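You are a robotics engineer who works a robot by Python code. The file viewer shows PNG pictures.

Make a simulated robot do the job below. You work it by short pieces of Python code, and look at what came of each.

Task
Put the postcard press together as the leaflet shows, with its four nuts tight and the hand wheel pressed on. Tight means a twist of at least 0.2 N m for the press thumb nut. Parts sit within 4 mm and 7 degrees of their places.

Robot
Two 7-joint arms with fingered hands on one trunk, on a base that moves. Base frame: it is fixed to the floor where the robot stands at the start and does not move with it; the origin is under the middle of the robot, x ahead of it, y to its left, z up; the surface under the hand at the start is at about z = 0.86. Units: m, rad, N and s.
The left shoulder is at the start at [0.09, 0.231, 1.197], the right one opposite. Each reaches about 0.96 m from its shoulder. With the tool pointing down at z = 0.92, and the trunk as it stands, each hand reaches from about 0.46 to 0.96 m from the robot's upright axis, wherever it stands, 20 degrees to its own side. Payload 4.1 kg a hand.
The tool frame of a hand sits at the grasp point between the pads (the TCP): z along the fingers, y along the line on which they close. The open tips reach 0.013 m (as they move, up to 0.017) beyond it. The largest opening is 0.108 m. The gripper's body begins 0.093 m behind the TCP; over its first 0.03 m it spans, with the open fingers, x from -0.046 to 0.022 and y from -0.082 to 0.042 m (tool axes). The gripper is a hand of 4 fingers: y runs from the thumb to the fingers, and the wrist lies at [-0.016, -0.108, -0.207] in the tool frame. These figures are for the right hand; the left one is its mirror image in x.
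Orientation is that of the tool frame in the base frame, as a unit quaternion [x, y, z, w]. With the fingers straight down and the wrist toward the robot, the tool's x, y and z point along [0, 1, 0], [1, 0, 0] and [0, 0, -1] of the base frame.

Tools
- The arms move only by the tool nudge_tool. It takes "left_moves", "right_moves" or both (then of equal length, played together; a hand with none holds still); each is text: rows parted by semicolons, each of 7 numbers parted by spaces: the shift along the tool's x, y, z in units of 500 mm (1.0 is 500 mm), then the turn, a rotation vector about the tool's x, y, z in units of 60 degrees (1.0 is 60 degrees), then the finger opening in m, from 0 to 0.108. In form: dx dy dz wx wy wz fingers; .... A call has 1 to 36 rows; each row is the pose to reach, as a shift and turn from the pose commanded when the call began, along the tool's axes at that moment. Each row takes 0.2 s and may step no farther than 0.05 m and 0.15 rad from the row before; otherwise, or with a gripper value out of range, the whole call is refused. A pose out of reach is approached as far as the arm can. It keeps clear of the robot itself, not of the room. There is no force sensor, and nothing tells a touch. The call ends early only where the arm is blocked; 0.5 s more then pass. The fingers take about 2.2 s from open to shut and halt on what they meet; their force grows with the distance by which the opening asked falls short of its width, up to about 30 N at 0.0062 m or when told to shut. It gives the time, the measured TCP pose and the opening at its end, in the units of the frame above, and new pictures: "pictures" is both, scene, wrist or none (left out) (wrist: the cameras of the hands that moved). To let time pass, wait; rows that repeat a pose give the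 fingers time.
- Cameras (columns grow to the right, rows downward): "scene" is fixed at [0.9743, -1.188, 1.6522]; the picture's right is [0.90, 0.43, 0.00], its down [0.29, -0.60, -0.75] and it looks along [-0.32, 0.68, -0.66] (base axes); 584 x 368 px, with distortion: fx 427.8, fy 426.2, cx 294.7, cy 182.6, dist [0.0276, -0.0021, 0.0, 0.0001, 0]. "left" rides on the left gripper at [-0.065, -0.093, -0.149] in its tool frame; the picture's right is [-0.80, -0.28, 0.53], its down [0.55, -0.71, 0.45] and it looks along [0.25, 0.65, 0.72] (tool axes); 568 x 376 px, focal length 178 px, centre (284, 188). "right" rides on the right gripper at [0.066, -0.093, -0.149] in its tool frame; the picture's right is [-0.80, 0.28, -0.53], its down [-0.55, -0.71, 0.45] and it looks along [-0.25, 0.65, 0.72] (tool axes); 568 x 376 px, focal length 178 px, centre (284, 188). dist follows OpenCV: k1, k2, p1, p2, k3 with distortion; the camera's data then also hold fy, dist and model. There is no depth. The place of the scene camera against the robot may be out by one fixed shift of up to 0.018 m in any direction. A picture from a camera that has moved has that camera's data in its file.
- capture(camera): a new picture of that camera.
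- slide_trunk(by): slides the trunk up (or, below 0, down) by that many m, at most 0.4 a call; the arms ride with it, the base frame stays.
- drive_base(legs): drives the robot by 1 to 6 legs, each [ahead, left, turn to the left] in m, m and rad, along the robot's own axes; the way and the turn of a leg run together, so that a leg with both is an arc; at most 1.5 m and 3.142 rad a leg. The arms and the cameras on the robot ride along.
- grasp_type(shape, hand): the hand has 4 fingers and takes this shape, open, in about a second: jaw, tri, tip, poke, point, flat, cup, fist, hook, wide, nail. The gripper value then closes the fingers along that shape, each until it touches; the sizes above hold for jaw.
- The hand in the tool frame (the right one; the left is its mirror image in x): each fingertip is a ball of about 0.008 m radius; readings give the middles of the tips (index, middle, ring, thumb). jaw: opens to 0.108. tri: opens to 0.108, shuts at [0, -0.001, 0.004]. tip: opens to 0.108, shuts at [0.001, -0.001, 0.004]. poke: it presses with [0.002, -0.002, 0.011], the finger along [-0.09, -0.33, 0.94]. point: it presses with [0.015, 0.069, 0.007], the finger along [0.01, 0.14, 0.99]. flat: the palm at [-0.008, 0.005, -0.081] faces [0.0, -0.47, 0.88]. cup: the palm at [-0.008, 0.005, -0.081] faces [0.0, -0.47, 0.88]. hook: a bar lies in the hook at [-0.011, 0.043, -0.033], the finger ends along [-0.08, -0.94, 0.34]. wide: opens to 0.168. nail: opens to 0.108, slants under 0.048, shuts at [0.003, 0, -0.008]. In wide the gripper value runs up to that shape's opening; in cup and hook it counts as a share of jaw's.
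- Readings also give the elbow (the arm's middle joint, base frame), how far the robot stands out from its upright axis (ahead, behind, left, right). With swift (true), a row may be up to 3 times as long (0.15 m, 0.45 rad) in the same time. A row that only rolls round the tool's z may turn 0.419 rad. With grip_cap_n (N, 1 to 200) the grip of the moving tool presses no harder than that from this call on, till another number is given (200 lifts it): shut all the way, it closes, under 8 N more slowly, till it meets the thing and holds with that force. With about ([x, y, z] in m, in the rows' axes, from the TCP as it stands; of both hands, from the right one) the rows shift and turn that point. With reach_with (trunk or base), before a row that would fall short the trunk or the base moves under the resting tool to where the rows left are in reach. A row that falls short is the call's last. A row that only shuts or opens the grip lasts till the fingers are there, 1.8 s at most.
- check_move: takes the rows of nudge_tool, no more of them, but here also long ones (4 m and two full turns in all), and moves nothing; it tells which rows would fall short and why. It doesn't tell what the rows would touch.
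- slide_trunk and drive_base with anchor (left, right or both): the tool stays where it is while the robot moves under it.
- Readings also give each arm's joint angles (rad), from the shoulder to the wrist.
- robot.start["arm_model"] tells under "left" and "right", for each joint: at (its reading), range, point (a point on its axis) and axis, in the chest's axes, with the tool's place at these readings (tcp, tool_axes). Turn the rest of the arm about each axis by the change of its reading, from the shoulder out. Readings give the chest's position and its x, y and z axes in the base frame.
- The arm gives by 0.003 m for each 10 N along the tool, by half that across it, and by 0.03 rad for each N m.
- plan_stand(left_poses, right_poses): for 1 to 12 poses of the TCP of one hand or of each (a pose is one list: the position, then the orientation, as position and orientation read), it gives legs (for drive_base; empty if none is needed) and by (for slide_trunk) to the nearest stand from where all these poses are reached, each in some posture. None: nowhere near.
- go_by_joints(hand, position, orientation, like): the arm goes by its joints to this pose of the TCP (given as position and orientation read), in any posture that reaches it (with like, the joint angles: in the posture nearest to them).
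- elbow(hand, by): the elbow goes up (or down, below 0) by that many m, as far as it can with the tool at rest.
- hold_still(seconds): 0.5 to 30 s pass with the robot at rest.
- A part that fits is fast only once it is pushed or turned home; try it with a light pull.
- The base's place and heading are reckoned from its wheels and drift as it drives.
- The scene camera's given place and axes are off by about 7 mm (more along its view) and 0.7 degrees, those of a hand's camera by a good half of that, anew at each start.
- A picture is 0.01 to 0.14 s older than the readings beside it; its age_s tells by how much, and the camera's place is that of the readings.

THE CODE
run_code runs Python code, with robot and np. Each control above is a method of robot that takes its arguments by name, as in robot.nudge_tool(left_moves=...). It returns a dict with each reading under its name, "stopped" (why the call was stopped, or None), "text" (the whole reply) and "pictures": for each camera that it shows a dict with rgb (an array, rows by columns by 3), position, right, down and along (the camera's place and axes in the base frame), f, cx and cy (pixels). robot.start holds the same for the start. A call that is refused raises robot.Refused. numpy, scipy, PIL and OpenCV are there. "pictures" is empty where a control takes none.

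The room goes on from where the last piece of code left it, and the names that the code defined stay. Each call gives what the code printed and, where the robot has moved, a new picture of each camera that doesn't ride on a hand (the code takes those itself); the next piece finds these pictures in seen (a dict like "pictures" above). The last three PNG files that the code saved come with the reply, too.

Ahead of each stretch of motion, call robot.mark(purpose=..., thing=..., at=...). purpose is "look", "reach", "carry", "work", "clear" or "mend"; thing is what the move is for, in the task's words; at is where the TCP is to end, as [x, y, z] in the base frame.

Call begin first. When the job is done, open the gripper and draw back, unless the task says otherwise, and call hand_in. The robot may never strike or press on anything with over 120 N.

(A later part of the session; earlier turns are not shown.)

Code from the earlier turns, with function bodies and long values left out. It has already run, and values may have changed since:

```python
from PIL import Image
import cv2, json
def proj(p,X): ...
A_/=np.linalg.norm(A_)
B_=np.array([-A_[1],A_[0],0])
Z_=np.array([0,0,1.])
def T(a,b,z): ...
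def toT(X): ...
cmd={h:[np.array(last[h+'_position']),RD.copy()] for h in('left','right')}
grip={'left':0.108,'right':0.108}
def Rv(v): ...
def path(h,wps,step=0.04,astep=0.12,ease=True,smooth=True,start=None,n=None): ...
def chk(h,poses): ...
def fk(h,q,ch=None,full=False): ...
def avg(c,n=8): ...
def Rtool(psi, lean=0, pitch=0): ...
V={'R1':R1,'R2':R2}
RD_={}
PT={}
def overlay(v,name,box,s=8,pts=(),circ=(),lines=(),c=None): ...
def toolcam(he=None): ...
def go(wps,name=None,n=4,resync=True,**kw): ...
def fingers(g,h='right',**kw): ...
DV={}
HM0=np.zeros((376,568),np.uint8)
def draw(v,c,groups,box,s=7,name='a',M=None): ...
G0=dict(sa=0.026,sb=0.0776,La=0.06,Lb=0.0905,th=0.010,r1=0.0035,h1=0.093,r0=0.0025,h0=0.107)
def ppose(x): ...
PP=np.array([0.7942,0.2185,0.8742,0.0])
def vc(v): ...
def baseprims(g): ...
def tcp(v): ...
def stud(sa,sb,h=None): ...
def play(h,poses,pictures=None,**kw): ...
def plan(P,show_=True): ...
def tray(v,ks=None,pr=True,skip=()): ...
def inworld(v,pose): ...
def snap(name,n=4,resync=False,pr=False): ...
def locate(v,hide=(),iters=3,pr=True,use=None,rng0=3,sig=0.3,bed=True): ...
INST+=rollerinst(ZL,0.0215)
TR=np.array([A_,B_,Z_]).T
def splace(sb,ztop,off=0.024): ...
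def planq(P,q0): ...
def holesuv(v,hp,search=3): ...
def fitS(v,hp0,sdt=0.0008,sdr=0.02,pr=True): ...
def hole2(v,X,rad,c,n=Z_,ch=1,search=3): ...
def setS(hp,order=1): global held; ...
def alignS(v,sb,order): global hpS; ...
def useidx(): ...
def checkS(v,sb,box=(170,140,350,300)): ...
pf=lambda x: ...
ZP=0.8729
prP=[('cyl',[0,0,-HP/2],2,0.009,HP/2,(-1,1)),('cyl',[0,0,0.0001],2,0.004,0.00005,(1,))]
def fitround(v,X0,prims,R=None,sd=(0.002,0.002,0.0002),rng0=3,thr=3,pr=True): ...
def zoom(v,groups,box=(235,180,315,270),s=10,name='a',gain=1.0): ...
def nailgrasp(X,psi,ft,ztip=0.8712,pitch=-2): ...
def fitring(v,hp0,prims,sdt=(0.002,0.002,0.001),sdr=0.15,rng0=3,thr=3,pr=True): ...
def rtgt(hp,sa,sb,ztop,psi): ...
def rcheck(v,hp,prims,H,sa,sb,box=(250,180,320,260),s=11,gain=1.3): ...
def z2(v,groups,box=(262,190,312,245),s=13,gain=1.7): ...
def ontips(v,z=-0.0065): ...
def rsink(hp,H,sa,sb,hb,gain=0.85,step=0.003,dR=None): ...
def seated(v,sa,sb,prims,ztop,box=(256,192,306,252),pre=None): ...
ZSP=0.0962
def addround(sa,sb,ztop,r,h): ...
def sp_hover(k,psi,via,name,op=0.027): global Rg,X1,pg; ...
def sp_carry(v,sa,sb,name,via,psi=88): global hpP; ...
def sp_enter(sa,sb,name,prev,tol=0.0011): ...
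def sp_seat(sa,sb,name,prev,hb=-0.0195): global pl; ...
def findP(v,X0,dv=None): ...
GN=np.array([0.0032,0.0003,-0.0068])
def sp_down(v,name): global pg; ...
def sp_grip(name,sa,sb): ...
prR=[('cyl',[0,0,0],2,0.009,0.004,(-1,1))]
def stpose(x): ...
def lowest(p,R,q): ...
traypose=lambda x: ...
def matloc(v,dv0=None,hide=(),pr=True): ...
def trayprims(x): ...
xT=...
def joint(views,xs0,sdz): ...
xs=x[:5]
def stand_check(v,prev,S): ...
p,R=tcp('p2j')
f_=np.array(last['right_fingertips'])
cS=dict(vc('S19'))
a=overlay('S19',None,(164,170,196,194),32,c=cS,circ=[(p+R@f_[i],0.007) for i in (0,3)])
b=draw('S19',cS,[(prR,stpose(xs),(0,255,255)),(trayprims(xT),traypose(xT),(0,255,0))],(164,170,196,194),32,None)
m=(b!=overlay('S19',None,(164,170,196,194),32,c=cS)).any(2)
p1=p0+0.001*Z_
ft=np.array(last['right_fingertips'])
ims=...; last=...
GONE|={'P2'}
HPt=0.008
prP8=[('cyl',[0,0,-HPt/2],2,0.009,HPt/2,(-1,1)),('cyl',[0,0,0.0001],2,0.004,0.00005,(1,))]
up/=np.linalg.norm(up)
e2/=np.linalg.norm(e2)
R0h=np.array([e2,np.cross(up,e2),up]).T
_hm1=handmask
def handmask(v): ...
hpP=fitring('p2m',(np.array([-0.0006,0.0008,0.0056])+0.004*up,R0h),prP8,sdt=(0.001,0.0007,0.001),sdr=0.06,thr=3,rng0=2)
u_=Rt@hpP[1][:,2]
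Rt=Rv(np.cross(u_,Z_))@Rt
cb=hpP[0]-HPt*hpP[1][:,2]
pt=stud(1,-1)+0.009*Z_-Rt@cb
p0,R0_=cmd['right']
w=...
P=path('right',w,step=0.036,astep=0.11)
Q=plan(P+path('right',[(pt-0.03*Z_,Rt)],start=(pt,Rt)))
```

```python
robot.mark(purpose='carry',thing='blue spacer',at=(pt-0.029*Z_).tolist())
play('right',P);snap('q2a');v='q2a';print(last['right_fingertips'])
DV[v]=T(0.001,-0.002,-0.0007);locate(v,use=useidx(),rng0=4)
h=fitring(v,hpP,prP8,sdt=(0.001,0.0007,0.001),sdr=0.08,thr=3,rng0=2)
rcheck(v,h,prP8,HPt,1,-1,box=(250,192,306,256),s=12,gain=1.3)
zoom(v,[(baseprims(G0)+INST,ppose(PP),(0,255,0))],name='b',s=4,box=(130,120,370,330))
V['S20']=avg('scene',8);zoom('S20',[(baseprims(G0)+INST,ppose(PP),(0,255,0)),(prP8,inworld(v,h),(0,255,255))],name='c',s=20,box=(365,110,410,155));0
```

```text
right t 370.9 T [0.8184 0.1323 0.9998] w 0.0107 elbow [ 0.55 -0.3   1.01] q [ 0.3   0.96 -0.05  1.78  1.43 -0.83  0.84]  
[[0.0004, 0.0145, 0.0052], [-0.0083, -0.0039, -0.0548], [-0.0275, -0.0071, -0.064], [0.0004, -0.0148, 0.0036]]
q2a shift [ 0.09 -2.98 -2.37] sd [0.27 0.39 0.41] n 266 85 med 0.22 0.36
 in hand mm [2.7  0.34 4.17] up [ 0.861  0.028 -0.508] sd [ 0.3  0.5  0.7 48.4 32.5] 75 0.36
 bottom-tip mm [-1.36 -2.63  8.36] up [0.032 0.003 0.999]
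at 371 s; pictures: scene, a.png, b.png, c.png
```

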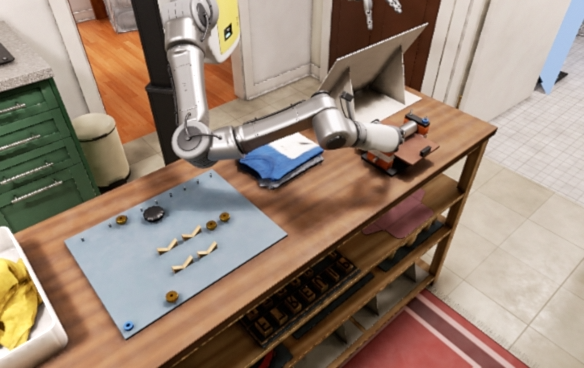

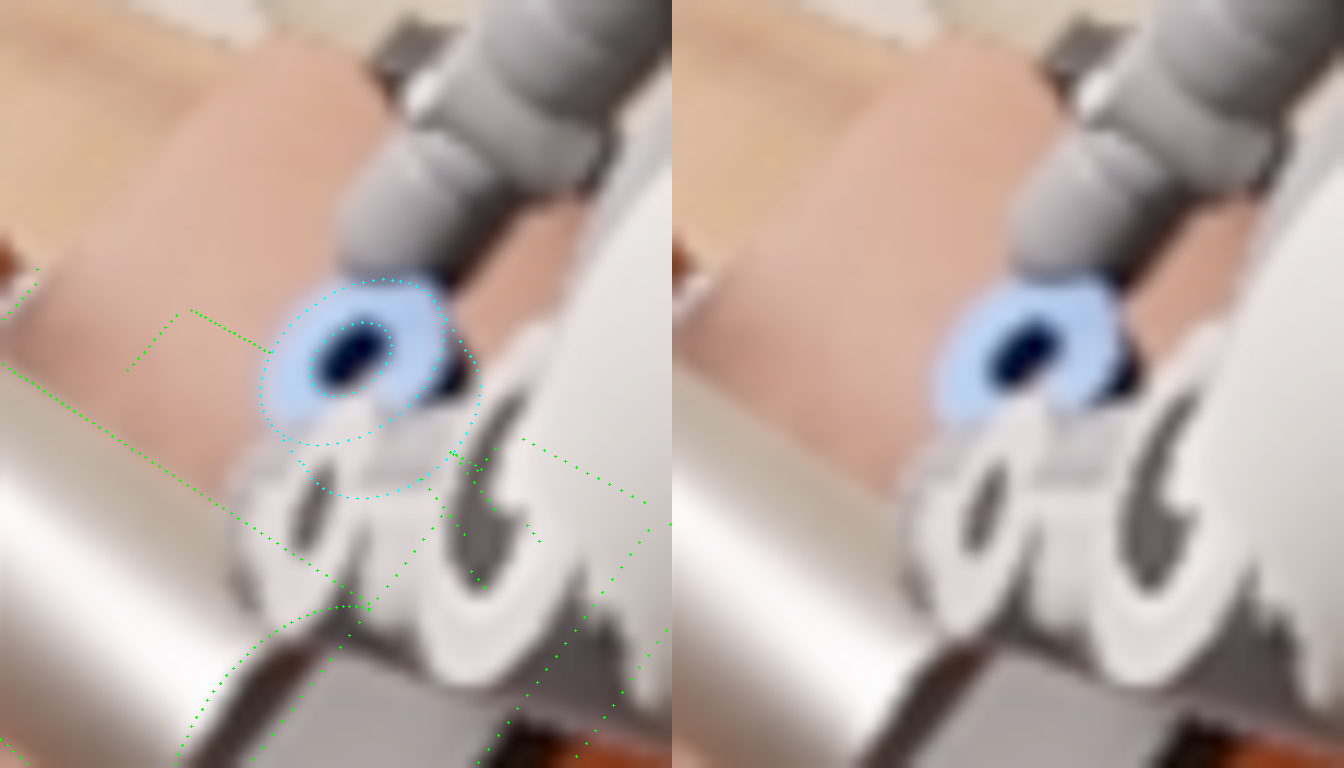

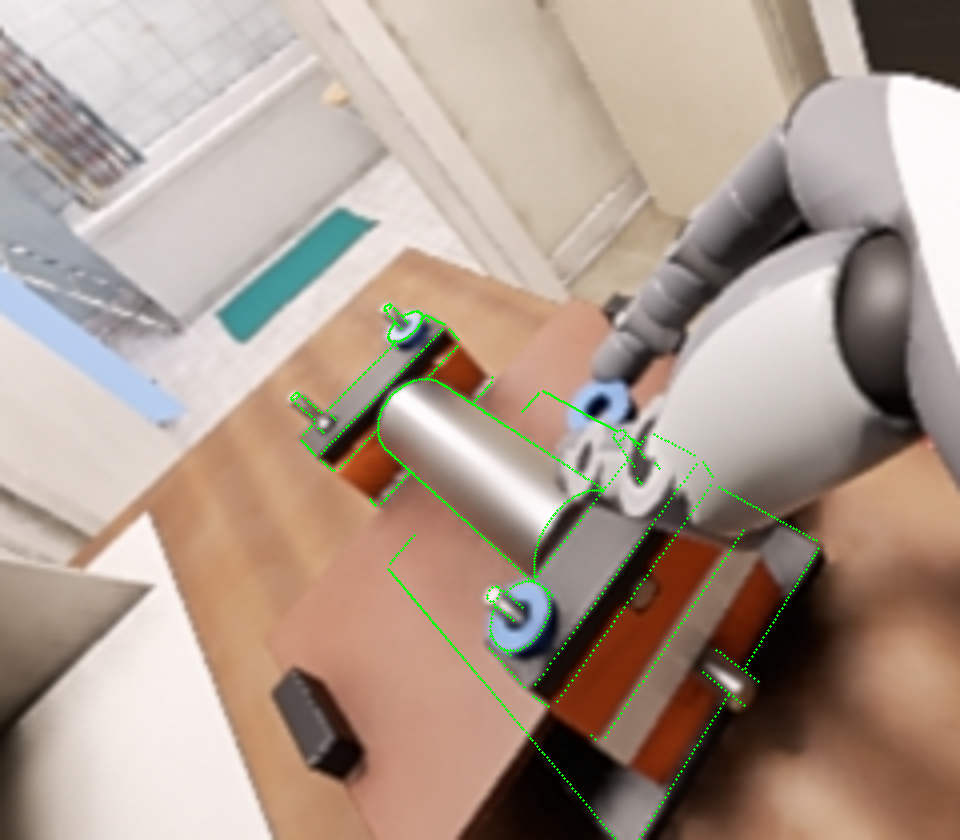

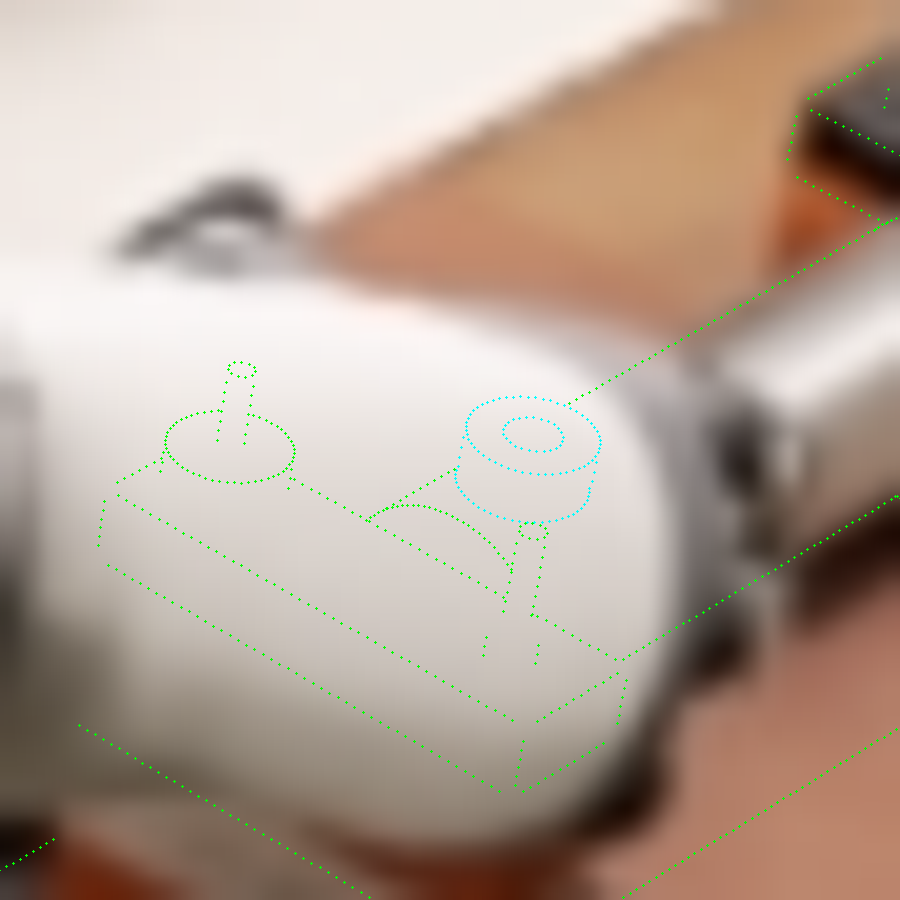

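```python
import inspect
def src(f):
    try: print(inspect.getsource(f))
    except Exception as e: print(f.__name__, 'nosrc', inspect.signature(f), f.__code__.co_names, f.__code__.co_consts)
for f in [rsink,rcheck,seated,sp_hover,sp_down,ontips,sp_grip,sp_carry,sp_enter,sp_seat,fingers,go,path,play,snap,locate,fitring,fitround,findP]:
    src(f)
print(h)
```

```text
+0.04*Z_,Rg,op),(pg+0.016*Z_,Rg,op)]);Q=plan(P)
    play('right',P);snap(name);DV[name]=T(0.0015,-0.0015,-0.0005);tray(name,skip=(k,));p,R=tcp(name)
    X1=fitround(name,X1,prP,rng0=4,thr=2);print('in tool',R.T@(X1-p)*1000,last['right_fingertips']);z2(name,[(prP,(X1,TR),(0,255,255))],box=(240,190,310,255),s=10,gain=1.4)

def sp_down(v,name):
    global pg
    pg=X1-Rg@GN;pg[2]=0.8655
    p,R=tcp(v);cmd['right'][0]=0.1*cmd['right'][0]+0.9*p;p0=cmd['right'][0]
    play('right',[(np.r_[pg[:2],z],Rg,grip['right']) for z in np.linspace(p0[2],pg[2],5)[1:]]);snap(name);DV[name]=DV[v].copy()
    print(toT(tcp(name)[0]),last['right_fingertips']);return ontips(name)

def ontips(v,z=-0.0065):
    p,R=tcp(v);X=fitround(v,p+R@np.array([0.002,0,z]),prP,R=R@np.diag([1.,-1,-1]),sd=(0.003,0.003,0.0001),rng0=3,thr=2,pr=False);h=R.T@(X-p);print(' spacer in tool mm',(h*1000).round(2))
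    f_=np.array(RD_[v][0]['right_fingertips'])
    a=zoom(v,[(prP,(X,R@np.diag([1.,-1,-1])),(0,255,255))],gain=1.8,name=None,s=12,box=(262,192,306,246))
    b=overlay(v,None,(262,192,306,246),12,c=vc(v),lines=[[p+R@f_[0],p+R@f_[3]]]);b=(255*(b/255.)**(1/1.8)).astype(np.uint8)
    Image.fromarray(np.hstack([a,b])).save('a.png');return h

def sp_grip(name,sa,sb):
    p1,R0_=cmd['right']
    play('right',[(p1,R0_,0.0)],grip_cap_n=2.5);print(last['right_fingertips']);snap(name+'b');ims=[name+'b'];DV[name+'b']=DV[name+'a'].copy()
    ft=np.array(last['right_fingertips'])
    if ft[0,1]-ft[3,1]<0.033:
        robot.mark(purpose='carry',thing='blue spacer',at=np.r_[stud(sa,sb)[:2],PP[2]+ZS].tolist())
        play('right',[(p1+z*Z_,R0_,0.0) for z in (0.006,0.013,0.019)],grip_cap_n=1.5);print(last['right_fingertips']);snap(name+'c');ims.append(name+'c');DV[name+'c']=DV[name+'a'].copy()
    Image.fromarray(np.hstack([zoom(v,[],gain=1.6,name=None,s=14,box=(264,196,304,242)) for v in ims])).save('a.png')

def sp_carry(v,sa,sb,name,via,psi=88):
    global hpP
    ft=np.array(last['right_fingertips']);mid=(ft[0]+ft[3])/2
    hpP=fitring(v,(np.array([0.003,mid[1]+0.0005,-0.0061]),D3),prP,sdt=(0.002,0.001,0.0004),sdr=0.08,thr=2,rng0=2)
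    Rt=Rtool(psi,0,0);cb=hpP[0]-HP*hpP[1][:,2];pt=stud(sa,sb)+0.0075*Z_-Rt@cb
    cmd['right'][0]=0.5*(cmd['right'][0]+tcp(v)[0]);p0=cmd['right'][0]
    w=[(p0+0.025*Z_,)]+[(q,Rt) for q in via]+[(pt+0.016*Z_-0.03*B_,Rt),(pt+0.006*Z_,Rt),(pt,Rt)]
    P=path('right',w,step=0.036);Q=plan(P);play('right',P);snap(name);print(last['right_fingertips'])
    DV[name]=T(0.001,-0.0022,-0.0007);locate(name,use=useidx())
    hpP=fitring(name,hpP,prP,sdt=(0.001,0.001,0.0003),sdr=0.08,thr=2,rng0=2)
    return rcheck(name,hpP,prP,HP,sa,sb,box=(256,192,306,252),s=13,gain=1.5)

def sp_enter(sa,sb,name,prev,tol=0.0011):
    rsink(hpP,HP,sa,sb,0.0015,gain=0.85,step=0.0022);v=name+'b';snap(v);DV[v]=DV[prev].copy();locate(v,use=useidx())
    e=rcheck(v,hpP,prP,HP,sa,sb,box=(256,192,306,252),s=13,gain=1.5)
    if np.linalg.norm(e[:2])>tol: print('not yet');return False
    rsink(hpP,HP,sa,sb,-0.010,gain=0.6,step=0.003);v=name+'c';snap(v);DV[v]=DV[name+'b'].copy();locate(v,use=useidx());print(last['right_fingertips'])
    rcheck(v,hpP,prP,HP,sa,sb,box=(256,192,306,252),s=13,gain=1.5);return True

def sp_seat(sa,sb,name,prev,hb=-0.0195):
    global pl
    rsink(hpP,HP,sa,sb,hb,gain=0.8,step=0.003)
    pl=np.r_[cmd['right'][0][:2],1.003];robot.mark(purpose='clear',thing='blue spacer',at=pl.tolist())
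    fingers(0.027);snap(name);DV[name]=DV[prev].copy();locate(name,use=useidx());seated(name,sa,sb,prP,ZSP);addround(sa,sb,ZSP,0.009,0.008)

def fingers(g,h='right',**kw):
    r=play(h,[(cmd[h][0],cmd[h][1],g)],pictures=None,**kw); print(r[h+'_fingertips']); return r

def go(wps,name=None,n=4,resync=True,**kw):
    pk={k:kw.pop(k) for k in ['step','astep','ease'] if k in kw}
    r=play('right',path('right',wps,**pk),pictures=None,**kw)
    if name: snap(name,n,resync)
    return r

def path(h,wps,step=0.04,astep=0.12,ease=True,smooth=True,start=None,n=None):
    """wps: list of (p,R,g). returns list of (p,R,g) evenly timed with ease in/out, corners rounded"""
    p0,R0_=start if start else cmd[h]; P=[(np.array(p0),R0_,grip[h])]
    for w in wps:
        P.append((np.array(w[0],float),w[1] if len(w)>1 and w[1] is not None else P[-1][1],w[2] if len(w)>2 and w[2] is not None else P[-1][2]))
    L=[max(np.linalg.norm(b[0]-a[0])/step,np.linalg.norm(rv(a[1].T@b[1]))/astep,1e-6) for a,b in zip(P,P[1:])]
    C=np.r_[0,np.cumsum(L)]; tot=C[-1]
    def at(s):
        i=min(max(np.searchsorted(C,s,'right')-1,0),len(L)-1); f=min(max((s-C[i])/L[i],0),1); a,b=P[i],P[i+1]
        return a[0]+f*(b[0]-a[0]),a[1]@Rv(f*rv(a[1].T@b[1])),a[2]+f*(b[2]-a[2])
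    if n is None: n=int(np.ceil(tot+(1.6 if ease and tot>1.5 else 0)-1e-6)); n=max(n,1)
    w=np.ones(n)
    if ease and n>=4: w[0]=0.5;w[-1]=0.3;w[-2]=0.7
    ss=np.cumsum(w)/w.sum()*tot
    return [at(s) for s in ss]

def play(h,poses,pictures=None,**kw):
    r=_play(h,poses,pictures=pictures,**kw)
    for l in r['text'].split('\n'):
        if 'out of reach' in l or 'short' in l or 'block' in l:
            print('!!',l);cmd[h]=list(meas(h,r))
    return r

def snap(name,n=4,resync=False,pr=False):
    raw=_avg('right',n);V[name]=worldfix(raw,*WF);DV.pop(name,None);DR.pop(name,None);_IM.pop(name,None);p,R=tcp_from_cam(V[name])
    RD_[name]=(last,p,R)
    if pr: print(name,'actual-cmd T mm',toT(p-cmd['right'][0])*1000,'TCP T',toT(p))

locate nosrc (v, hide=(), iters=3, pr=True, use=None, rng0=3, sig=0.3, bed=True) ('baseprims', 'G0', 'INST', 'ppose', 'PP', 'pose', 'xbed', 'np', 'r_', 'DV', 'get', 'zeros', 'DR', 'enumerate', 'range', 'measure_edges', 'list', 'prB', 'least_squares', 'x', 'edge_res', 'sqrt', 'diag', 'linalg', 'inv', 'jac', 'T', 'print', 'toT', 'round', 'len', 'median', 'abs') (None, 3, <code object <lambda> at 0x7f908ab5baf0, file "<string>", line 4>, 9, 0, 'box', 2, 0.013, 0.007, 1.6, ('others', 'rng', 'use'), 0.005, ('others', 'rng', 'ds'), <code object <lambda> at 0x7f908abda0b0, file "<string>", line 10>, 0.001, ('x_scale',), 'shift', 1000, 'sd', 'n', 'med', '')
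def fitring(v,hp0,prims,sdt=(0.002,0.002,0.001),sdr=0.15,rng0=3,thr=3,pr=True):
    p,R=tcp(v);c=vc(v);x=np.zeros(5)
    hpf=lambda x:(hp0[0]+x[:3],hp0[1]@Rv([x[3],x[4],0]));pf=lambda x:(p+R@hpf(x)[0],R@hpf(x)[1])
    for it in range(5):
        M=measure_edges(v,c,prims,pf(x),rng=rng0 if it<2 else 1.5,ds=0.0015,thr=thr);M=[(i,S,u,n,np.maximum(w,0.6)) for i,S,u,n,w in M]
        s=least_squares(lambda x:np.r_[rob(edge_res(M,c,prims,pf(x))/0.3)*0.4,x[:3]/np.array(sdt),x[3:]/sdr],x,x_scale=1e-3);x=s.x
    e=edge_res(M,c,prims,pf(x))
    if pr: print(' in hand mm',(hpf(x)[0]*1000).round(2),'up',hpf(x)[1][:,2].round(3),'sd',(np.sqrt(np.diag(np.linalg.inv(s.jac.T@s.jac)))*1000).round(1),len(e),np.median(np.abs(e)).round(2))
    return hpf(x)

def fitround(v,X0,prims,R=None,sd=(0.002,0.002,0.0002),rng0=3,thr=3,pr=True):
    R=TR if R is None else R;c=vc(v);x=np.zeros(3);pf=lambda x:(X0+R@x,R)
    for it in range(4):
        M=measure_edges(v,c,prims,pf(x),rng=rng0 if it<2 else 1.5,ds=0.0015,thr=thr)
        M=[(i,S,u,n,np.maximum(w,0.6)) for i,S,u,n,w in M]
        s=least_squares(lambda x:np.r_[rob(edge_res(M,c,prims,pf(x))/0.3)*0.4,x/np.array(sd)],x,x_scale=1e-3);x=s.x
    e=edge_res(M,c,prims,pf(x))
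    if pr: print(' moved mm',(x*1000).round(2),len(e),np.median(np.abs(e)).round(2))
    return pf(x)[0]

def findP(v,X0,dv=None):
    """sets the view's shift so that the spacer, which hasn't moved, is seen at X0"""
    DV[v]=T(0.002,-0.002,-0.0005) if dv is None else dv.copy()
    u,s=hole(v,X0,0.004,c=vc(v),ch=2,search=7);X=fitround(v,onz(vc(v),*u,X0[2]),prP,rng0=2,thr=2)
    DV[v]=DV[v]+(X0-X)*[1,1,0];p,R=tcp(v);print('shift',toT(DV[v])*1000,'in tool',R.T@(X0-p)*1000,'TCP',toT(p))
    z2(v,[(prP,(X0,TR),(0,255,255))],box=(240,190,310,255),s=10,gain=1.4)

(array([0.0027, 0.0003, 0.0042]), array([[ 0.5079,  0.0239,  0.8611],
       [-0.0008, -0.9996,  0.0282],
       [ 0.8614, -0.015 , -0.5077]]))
at 371 s; pictures: none, as the robot has not moved
```

```python
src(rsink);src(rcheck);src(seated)
hpP=h
rsink(hpP,HPt,1,-1,0.002,gain=0.85)
v='q2b';snap(v);DV[v]=DV['q2a'].copy();locate(v,use=useidx())
e=rcheck(v,hpP,prP8,HPt,1,-1);print(last['right_fingertips'])
```

```text
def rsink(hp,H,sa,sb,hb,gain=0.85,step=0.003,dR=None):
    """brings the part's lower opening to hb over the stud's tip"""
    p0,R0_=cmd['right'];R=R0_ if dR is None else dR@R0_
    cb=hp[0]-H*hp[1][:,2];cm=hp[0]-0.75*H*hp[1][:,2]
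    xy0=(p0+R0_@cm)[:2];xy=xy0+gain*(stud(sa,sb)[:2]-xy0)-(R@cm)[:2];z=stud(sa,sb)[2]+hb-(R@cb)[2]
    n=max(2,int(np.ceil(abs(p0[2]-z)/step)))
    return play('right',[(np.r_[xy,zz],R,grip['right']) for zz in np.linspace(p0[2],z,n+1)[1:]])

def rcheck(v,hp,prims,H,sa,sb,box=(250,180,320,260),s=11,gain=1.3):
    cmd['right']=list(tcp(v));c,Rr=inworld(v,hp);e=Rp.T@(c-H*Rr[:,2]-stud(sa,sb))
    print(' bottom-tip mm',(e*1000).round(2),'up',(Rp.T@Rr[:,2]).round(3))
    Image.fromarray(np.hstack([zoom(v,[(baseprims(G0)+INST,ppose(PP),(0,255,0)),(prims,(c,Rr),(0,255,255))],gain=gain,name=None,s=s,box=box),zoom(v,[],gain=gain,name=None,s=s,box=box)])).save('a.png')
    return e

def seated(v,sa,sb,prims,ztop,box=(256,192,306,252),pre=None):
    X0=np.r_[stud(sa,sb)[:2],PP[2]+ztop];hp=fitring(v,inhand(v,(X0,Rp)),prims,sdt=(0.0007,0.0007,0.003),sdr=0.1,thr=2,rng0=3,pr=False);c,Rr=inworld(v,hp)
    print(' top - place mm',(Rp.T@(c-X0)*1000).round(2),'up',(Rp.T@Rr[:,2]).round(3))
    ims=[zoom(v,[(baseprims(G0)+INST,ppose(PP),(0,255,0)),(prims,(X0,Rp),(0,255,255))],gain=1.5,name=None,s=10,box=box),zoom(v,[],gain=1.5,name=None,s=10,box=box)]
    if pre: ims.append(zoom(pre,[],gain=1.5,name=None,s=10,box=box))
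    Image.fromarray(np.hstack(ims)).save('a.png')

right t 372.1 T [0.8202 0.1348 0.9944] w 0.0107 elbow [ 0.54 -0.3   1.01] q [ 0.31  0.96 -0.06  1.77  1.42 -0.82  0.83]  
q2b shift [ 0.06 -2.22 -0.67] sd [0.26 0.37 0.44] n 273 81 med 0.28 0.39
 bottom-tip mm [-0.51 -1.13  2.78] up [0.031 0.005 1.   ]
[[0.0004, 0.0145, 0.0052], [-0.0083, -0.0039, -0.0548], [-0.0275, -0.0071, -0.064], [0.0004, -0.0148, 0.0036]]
at 372 s; pictures: scene, a.png
```

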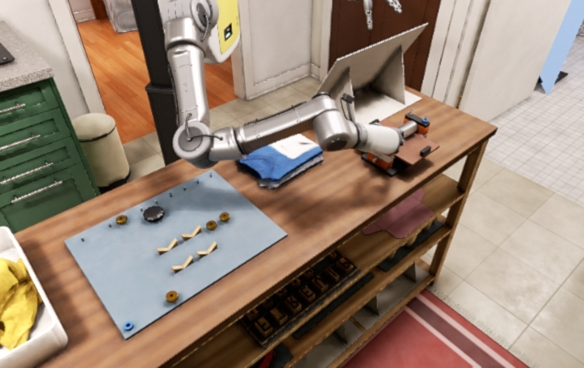

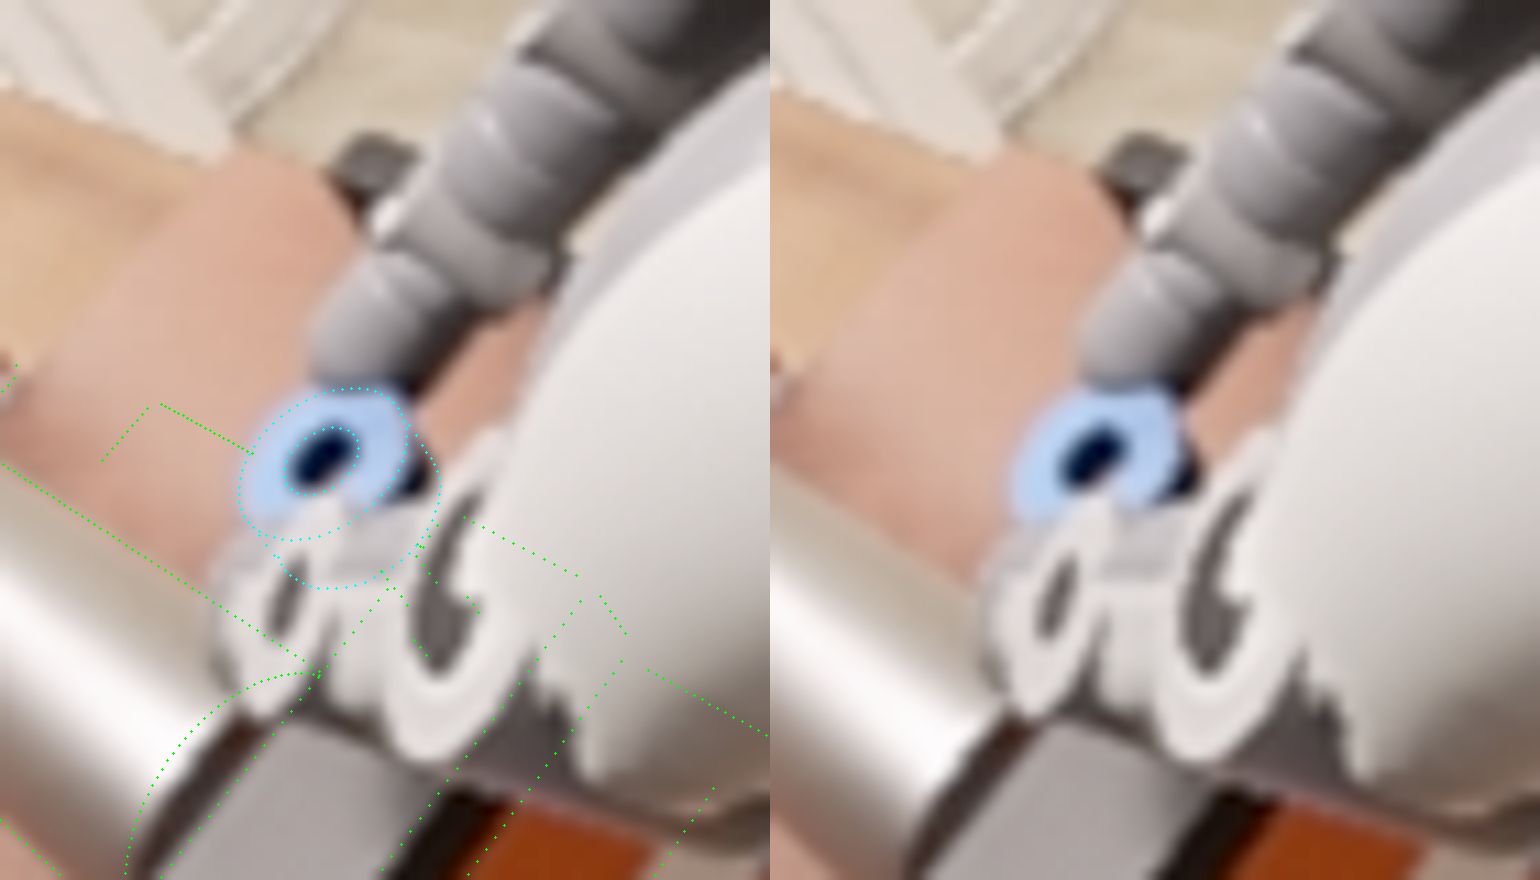

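```python
p0,R0_=cmd['right'];cm=hpP[0]-0.75*HPt*hpP[1][:,2]
d=(stud(1,-1)-(p0+R0_@cm))*[1,1,0];print(toT(d)*1000)
P=[(p0+0.85*d+z*Z_,R0_,0.0) for z in (-0.001,-0.0025,-0.0045,-0.007,-0.0095)]
play('right',P)
v='q2c';snap(v);DV[v]=DV['q2b'].copy();locate(v,use=useidx())
h2=fitring(v,hpP,prP8,sdt=(0.001,0.001,0.001),sdr=0.08,thr=2,rng0=2)
e=rcheck(v,hpP,prP8,HPt,1,-1);print(last['right_fingertips'])
```

```text
[0.4447 1.1228 0.    ]
right t 373.6 T [0.8215 0.1342 0.9843] w 0.0116 elbow [ 0.54 -0.3   1.01] q [ 0.31  0.94 -0.07  1.76  1.43 -0.82  0.81]  
q2c shift [ 0.65 -2.73 -0.7 ] sd [0.25 0.38 0.42] n 273 78 med 0.3 0.42
 in hand mm [ 2.78 -0.48  4.69] up [ 0.858  0.015 -0.513] sd [ 0.4  0.6  0.8 51.4 32.4] 65 0.19
 bottom-tip mm [ 1.04  0.14 -6.84] up [0.031 0.004 1.   ]
[[0.0005, 0.0135, 0.0044], [-0.0083, -0.0039, -0.0548], [-0.0275, -0.0071, -0.064], [0.0002, -0.0128, 0.0029]]
at 374 s; pictures: scene, a.png
```

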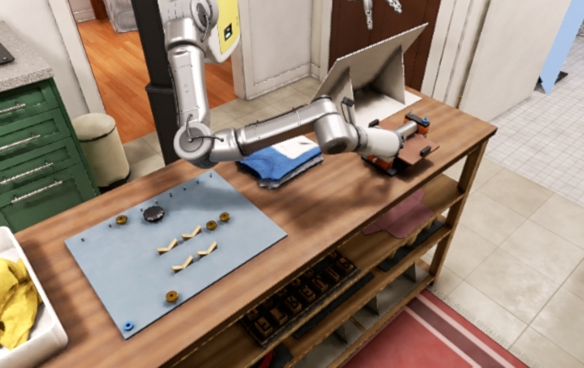

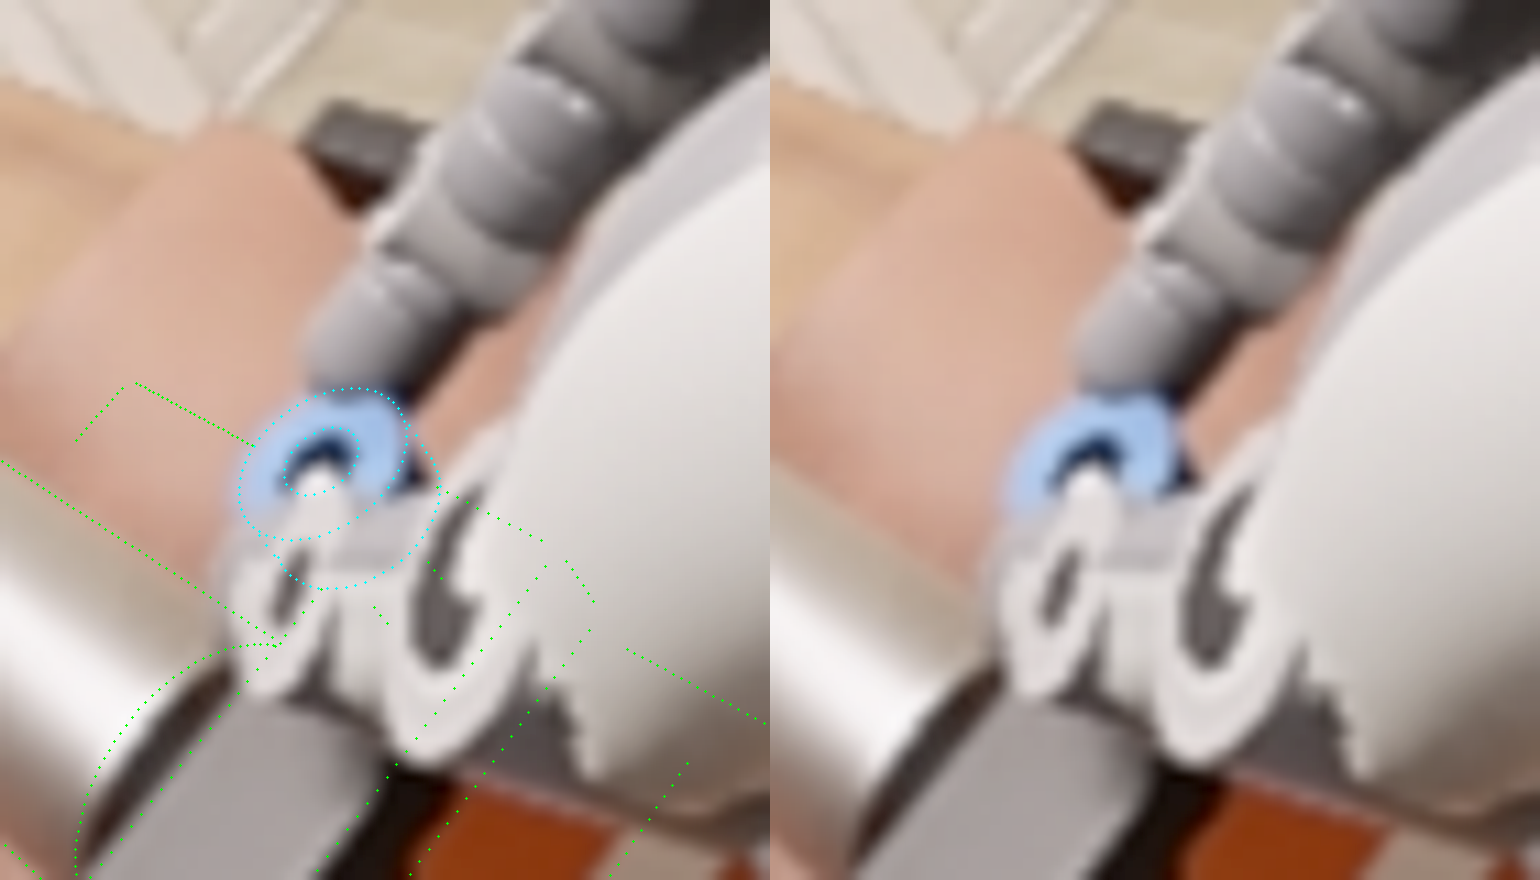

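```python
hpP=h2
rsink(hpP,HPt,1,-1,-0.0165,gain=0.5,step=0.003)
v='q2d';snap(v);DV[v]=DV['q2c'].copy();locate(v,use=useidx())
h3=fitring(v,hpP,prP8,sdt=(0.001,0.001,0.001),sdr=0.08,thr=2,rng0=2)
e=rcheck(v,h3,prP8,HPt,1,-1);print(last['right_fingertips'])
```

```text
right t 374.8 T [0.8205 0.1356 0.9744] w 0.0116 elbow [ 0.54 -0.3   1.  ] q [ 0.3   0.93 -0.07  1.75  1.43 -0.81  0.79]  
q2d shift [-0.53 -3.07  1.03] sd [0.24 0.34 0.37] n 284 87 med 0.3 0.34
 in hand mm [ 2.38 -0.46  4.49] up [ 0.856  0.046 -0.514] sd [ 0.4  0.6  0.8 58.2 36.7] 63 0.22
 bottom-tip mm [ -0.46  -1.43 -16.41] up [0.052 0.005 0.999]
[[0.0005, 0.0135, 0.0044], [-0.0083, -0.0039, -0.0548], [-0.0275, -0.0071, -0.064], [0.0002, -0.0128, 0.0029]]
at 375 s; pictures: scene, a.png
```

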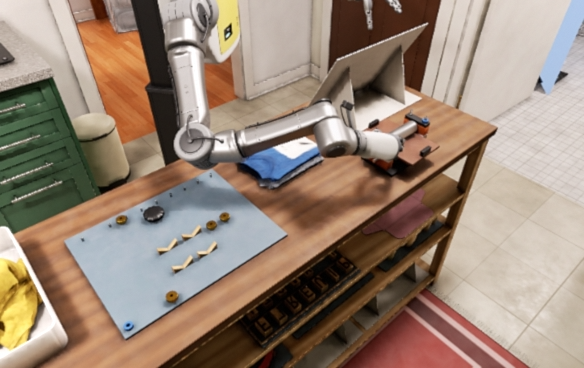

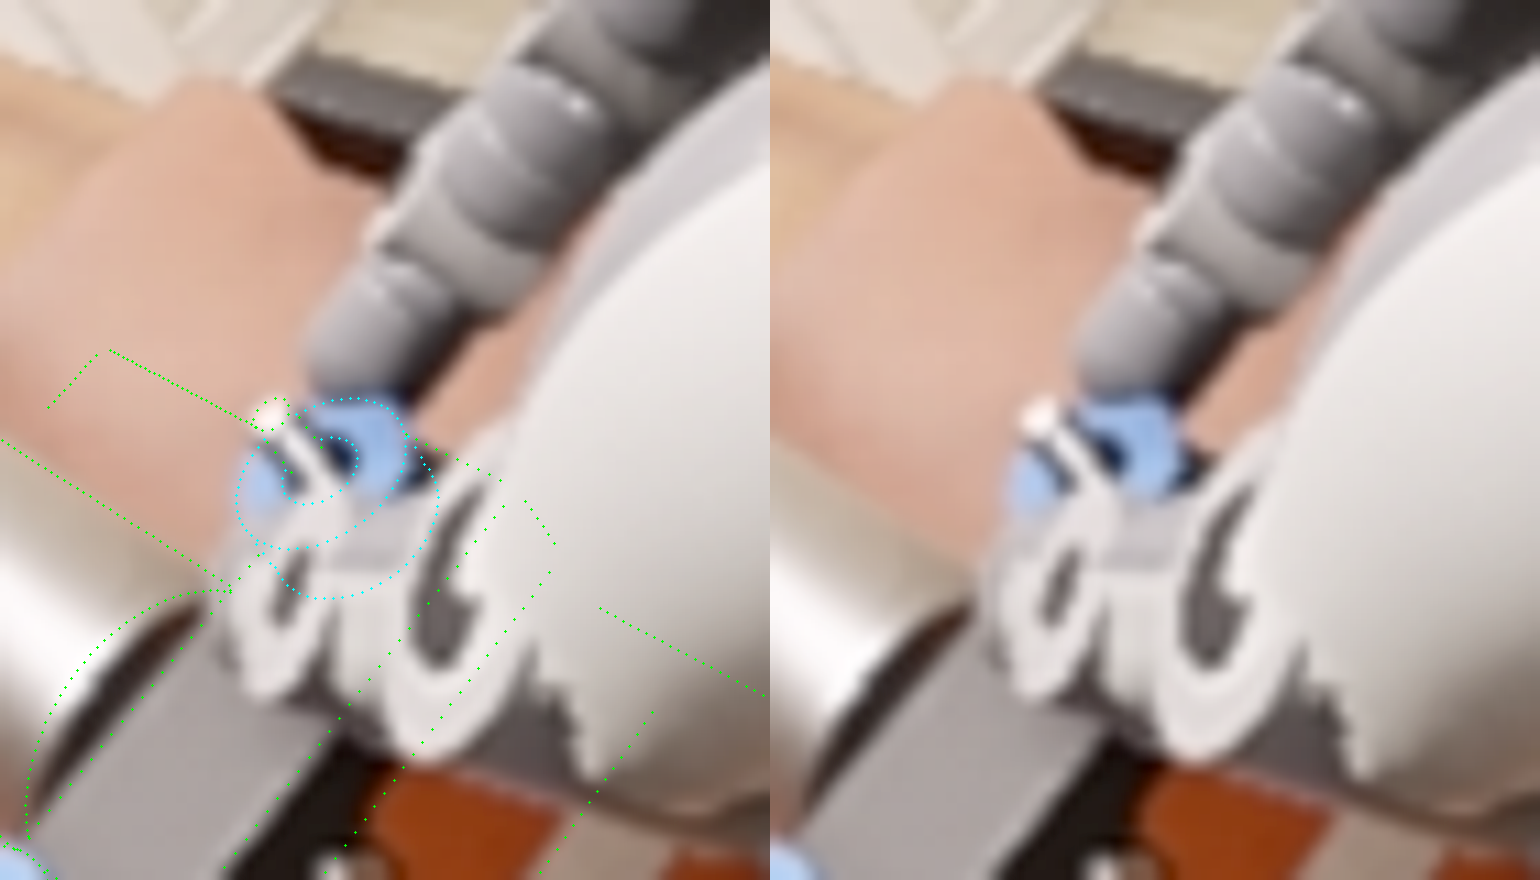

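```python
p0,R0_=cmd['right']
pl=p0+0.035*Z_-0.01*R0_[:,2]
robot.mark(purpose='clear',thing='blue spacer',at=pl.tolist())
fingers(0.026)
v='q2e';snap(v);DV[v]=DV['q2c'].copy();locate(v,use=useidx());seated(v,1,-1,prP,ZSP)
print(GN); print(PT.keys() if hasattr(PT,'keys') else PT, GONE)
```

```text
right t 376.3 T [0.8215 0.1352 0.976 ] w 0.0283 elbow [ 0.54 -0.3   1.  ] q [ 0.3   0.93 -0.07  1.75  1.43 -0.81  0.8 ]  
[[0.0, 0.02, 0.0049], [-0.009, -0.0045, -0.0519], [-0.0274, -0.0082, -0.0593], [-0.0008, -0.0227, 0.0028]]
q2e shift [ 0.89 -2.73  0.06] sd [0.25 0.37 0.37] n 301 88 med 0.33 0.38
 top - place mm [-0.12  0.09 -0.26] up [-0.011 -0.06   0.998]
[ 0.0032  0.0003 -0.0068]
dict_keys(['N1', 'N2', 'N3', 'N4', 'O1f', 'O1n', 'O2f', 'O2n', 'O3f', 'O3n', 'O4l', 'O4r', 'P1', 'P2', 'P3', 'P4', 'T1l', 'T1r', 'T2l', 'W1f', 'W1n', 'W2f', 'W2n', 'fFL', 'fFR', 'fNL', 'fNR', 'k1', 'k2', 'k3', 'k4', 'k5', 'mFL', 'mNL', 'tFL', 'tFR', 'tNL', 'tNR']) {'O1n', 'T1l', 'P1', 'W2n', 'O2f', 'P3', 'P2', 'O3n', 'W1f', 'O1f', 'W1n', 'W2f', 'O4l', 'O2n', 'T1r', 'O3f', 'O4r', 'T2l'}
at 376 s; pictures: scene, a.png
```

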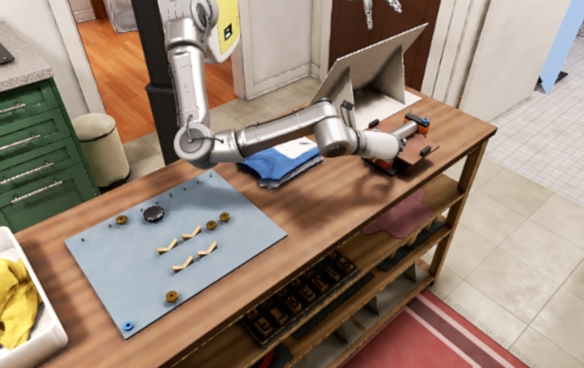

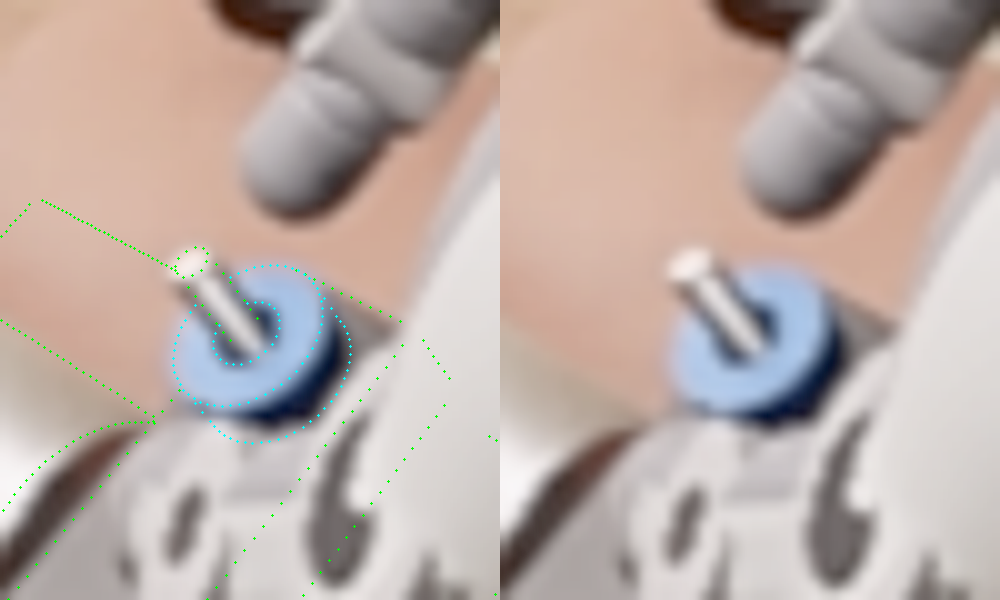

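```python
addround(1,-1,ZSP,0.009,0.008)
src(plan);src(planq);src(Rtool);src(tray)
cmd['right']=list(tcp('q2e'));p0,R0_=cmd['right']
pl=p0+0.05*Z_-0.01*B_
P1_=path('right',[(p0+0.02*Z_,),(pl+0.005*Z_-0.01*B_,Rtool(22,52))]);Q=plan(P1_)
Rg=Rtool(3,0,0);X1=np.r_[PT['P4'][:2],ZP];pg=X1-Rg@GN;print(toT(X1))
P2_=path('right',[(T(0.80,-0.1,1.04),Rtool(12,20)),(T(0.81,-0.45,1.0),Rg),(pg+0.05*Z_,Rg,0.024),(pg+0.016*Z_,Rg,0.024)],start=P1_[-1][:2])
Q=plan(P1_+P2_)
```

```text
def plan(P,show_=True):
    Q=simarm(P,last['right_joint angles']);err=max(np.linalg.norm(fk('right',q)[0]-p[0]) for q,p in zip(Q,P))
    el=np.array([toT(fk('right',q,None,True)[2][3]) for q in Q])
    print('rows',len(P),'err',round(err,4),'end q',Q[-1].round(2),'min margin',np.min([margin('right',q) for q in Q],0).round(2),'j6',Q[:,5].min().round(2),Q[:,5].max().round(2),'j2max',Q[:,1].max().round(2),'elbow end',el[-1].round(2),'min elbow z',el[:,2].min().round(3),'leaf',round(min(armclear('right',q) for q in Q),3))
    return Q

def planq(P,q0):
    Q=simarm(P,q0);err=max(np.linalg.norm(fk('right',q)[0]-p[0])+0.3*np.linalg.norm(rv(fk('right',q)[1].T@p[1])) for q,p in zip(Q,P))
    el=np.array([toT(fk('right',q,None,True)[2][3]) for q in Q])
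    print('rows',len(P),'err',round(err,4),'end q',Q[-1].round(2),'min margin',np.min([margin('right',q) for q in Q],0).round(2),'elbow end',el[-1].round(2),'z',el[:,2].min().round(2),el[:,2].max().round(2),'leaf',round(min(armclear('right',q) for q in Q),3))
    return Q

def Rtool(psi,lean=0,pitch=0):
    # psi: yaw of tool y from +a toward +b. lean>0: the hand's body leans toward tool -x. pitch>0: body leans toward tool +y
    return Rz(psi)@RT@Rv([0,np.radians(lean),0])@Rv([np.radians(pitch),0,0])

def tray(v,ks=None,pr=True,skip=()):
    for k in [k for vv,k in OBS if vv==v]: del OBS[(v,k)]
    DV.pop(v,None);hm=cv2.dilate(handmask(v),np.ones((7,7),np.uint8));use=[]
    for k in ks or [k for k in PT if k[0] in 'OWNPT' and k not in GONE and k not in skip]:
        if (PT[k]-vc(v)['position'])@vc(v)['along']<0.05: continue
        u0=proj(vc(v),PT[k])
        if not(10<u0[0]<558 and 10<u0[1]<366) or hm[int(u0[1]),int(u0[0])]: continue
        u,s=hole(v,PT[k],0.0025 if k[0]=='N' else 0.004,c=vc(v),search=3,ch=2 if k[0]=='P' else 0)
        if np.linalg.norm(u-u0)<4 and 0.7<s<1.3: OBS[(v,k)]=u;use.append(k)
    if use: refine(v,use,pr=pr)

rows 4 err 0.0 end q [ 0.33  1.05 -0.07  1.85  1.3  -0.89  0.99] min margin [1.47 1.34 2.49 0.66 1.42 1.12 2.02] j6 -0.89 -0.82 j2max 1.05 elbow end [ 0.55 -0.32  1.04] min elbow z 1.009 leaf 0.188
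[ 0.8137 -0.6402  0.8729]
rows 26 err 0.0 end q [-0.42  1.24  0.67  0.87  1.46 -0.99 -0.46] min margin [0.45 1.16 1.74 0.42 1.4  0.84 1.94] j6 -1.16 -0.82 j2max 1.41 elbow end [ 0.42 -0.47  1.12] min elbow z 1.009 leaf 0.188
at 376 s; pictures: none, as the robot has not moved
```

```python
robot.mark(purpose='clear',thing='blue spacer',at=P1_[-1][0].tolist())
play('right',P1_)
robot.mark(purpose='reach',thing='blue spacer',at=pg.tolist())
last=robot.grasp_type(shape='nail',hand='right');grip['right']=0.108
P=path('right',[(T(0.80,-0.1,1.04),Rtool(12,20),0.08),(T(0.81,-0.45,1.0),Rg,0.03),(pg+0.05*Z_,Rg,0.025),(pg+0.016*Z_,Rg,0.025)]);Q=plan(P)
play('right',P);name='r1';snap(name);DV[name]=T(0.0015,-0.0015,-0.0005)
tray(name,skip=('P4',));print(DV.get(name))
if name not in DV: DV[name]=T(0.0015,-0.0015,-0.0005)
p,R=tcp(name)
X1=fitround(name,X1,prP,rng0=4,thr=2);print('in tool',R.T@(X1-p)*1000,last['right_fingertips']);z2(name,[(prP,(X1,TR),(0,255,255))],box=(240,190,310,255),s=10,gain=1.4)
```

```text
right t 377.6 T [0.8195 0.1138 1.0298] w 0.0246 elbow [ 0.55 -0.32  1.04] q [ 0.32  1.06 -0.06  1.88  1.28 -0.9   1.01]  
rows 22 err 0.0 end q [-0.42  1.24  0.68  0.87  1.46 -0.99 -0.46] min margin [0.45 1.16 1.74 0.41 1.4  0.84 1.94] j6 -1.17 -0.91 j2max 1.4 elbow end [ 0.42 -0.47  1.11] min elbow z 1.053 leaf 0.192
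right t 383.8 T [ 0.8099 -0.6446  0.8814] w 0.0261 elbow [ 0.42 -0.48  1.11] q [-0.44  1.21  0.73  0.92  1.41 -1.01 -0.42]  
r1 shift T mm [ 0.5298 -0.4028  0.2312] res {'N4': [0.0, -0.0]}
[ 0.0003 -0.0006  0.0002]
 moved mm [ 1.06 -1.49  0.  ] 90 0.08
in tool [-0.8721  1.7262  8.8545] [[0.0016, 0.0209, -0.0065], [-0.0093, -0.0043, -0.0516], [-0.0274, -0.0082, -0.0593], [-0.0002, -0.0217, -0.0091]]
at 384 s; pictures: scene, a.png
```

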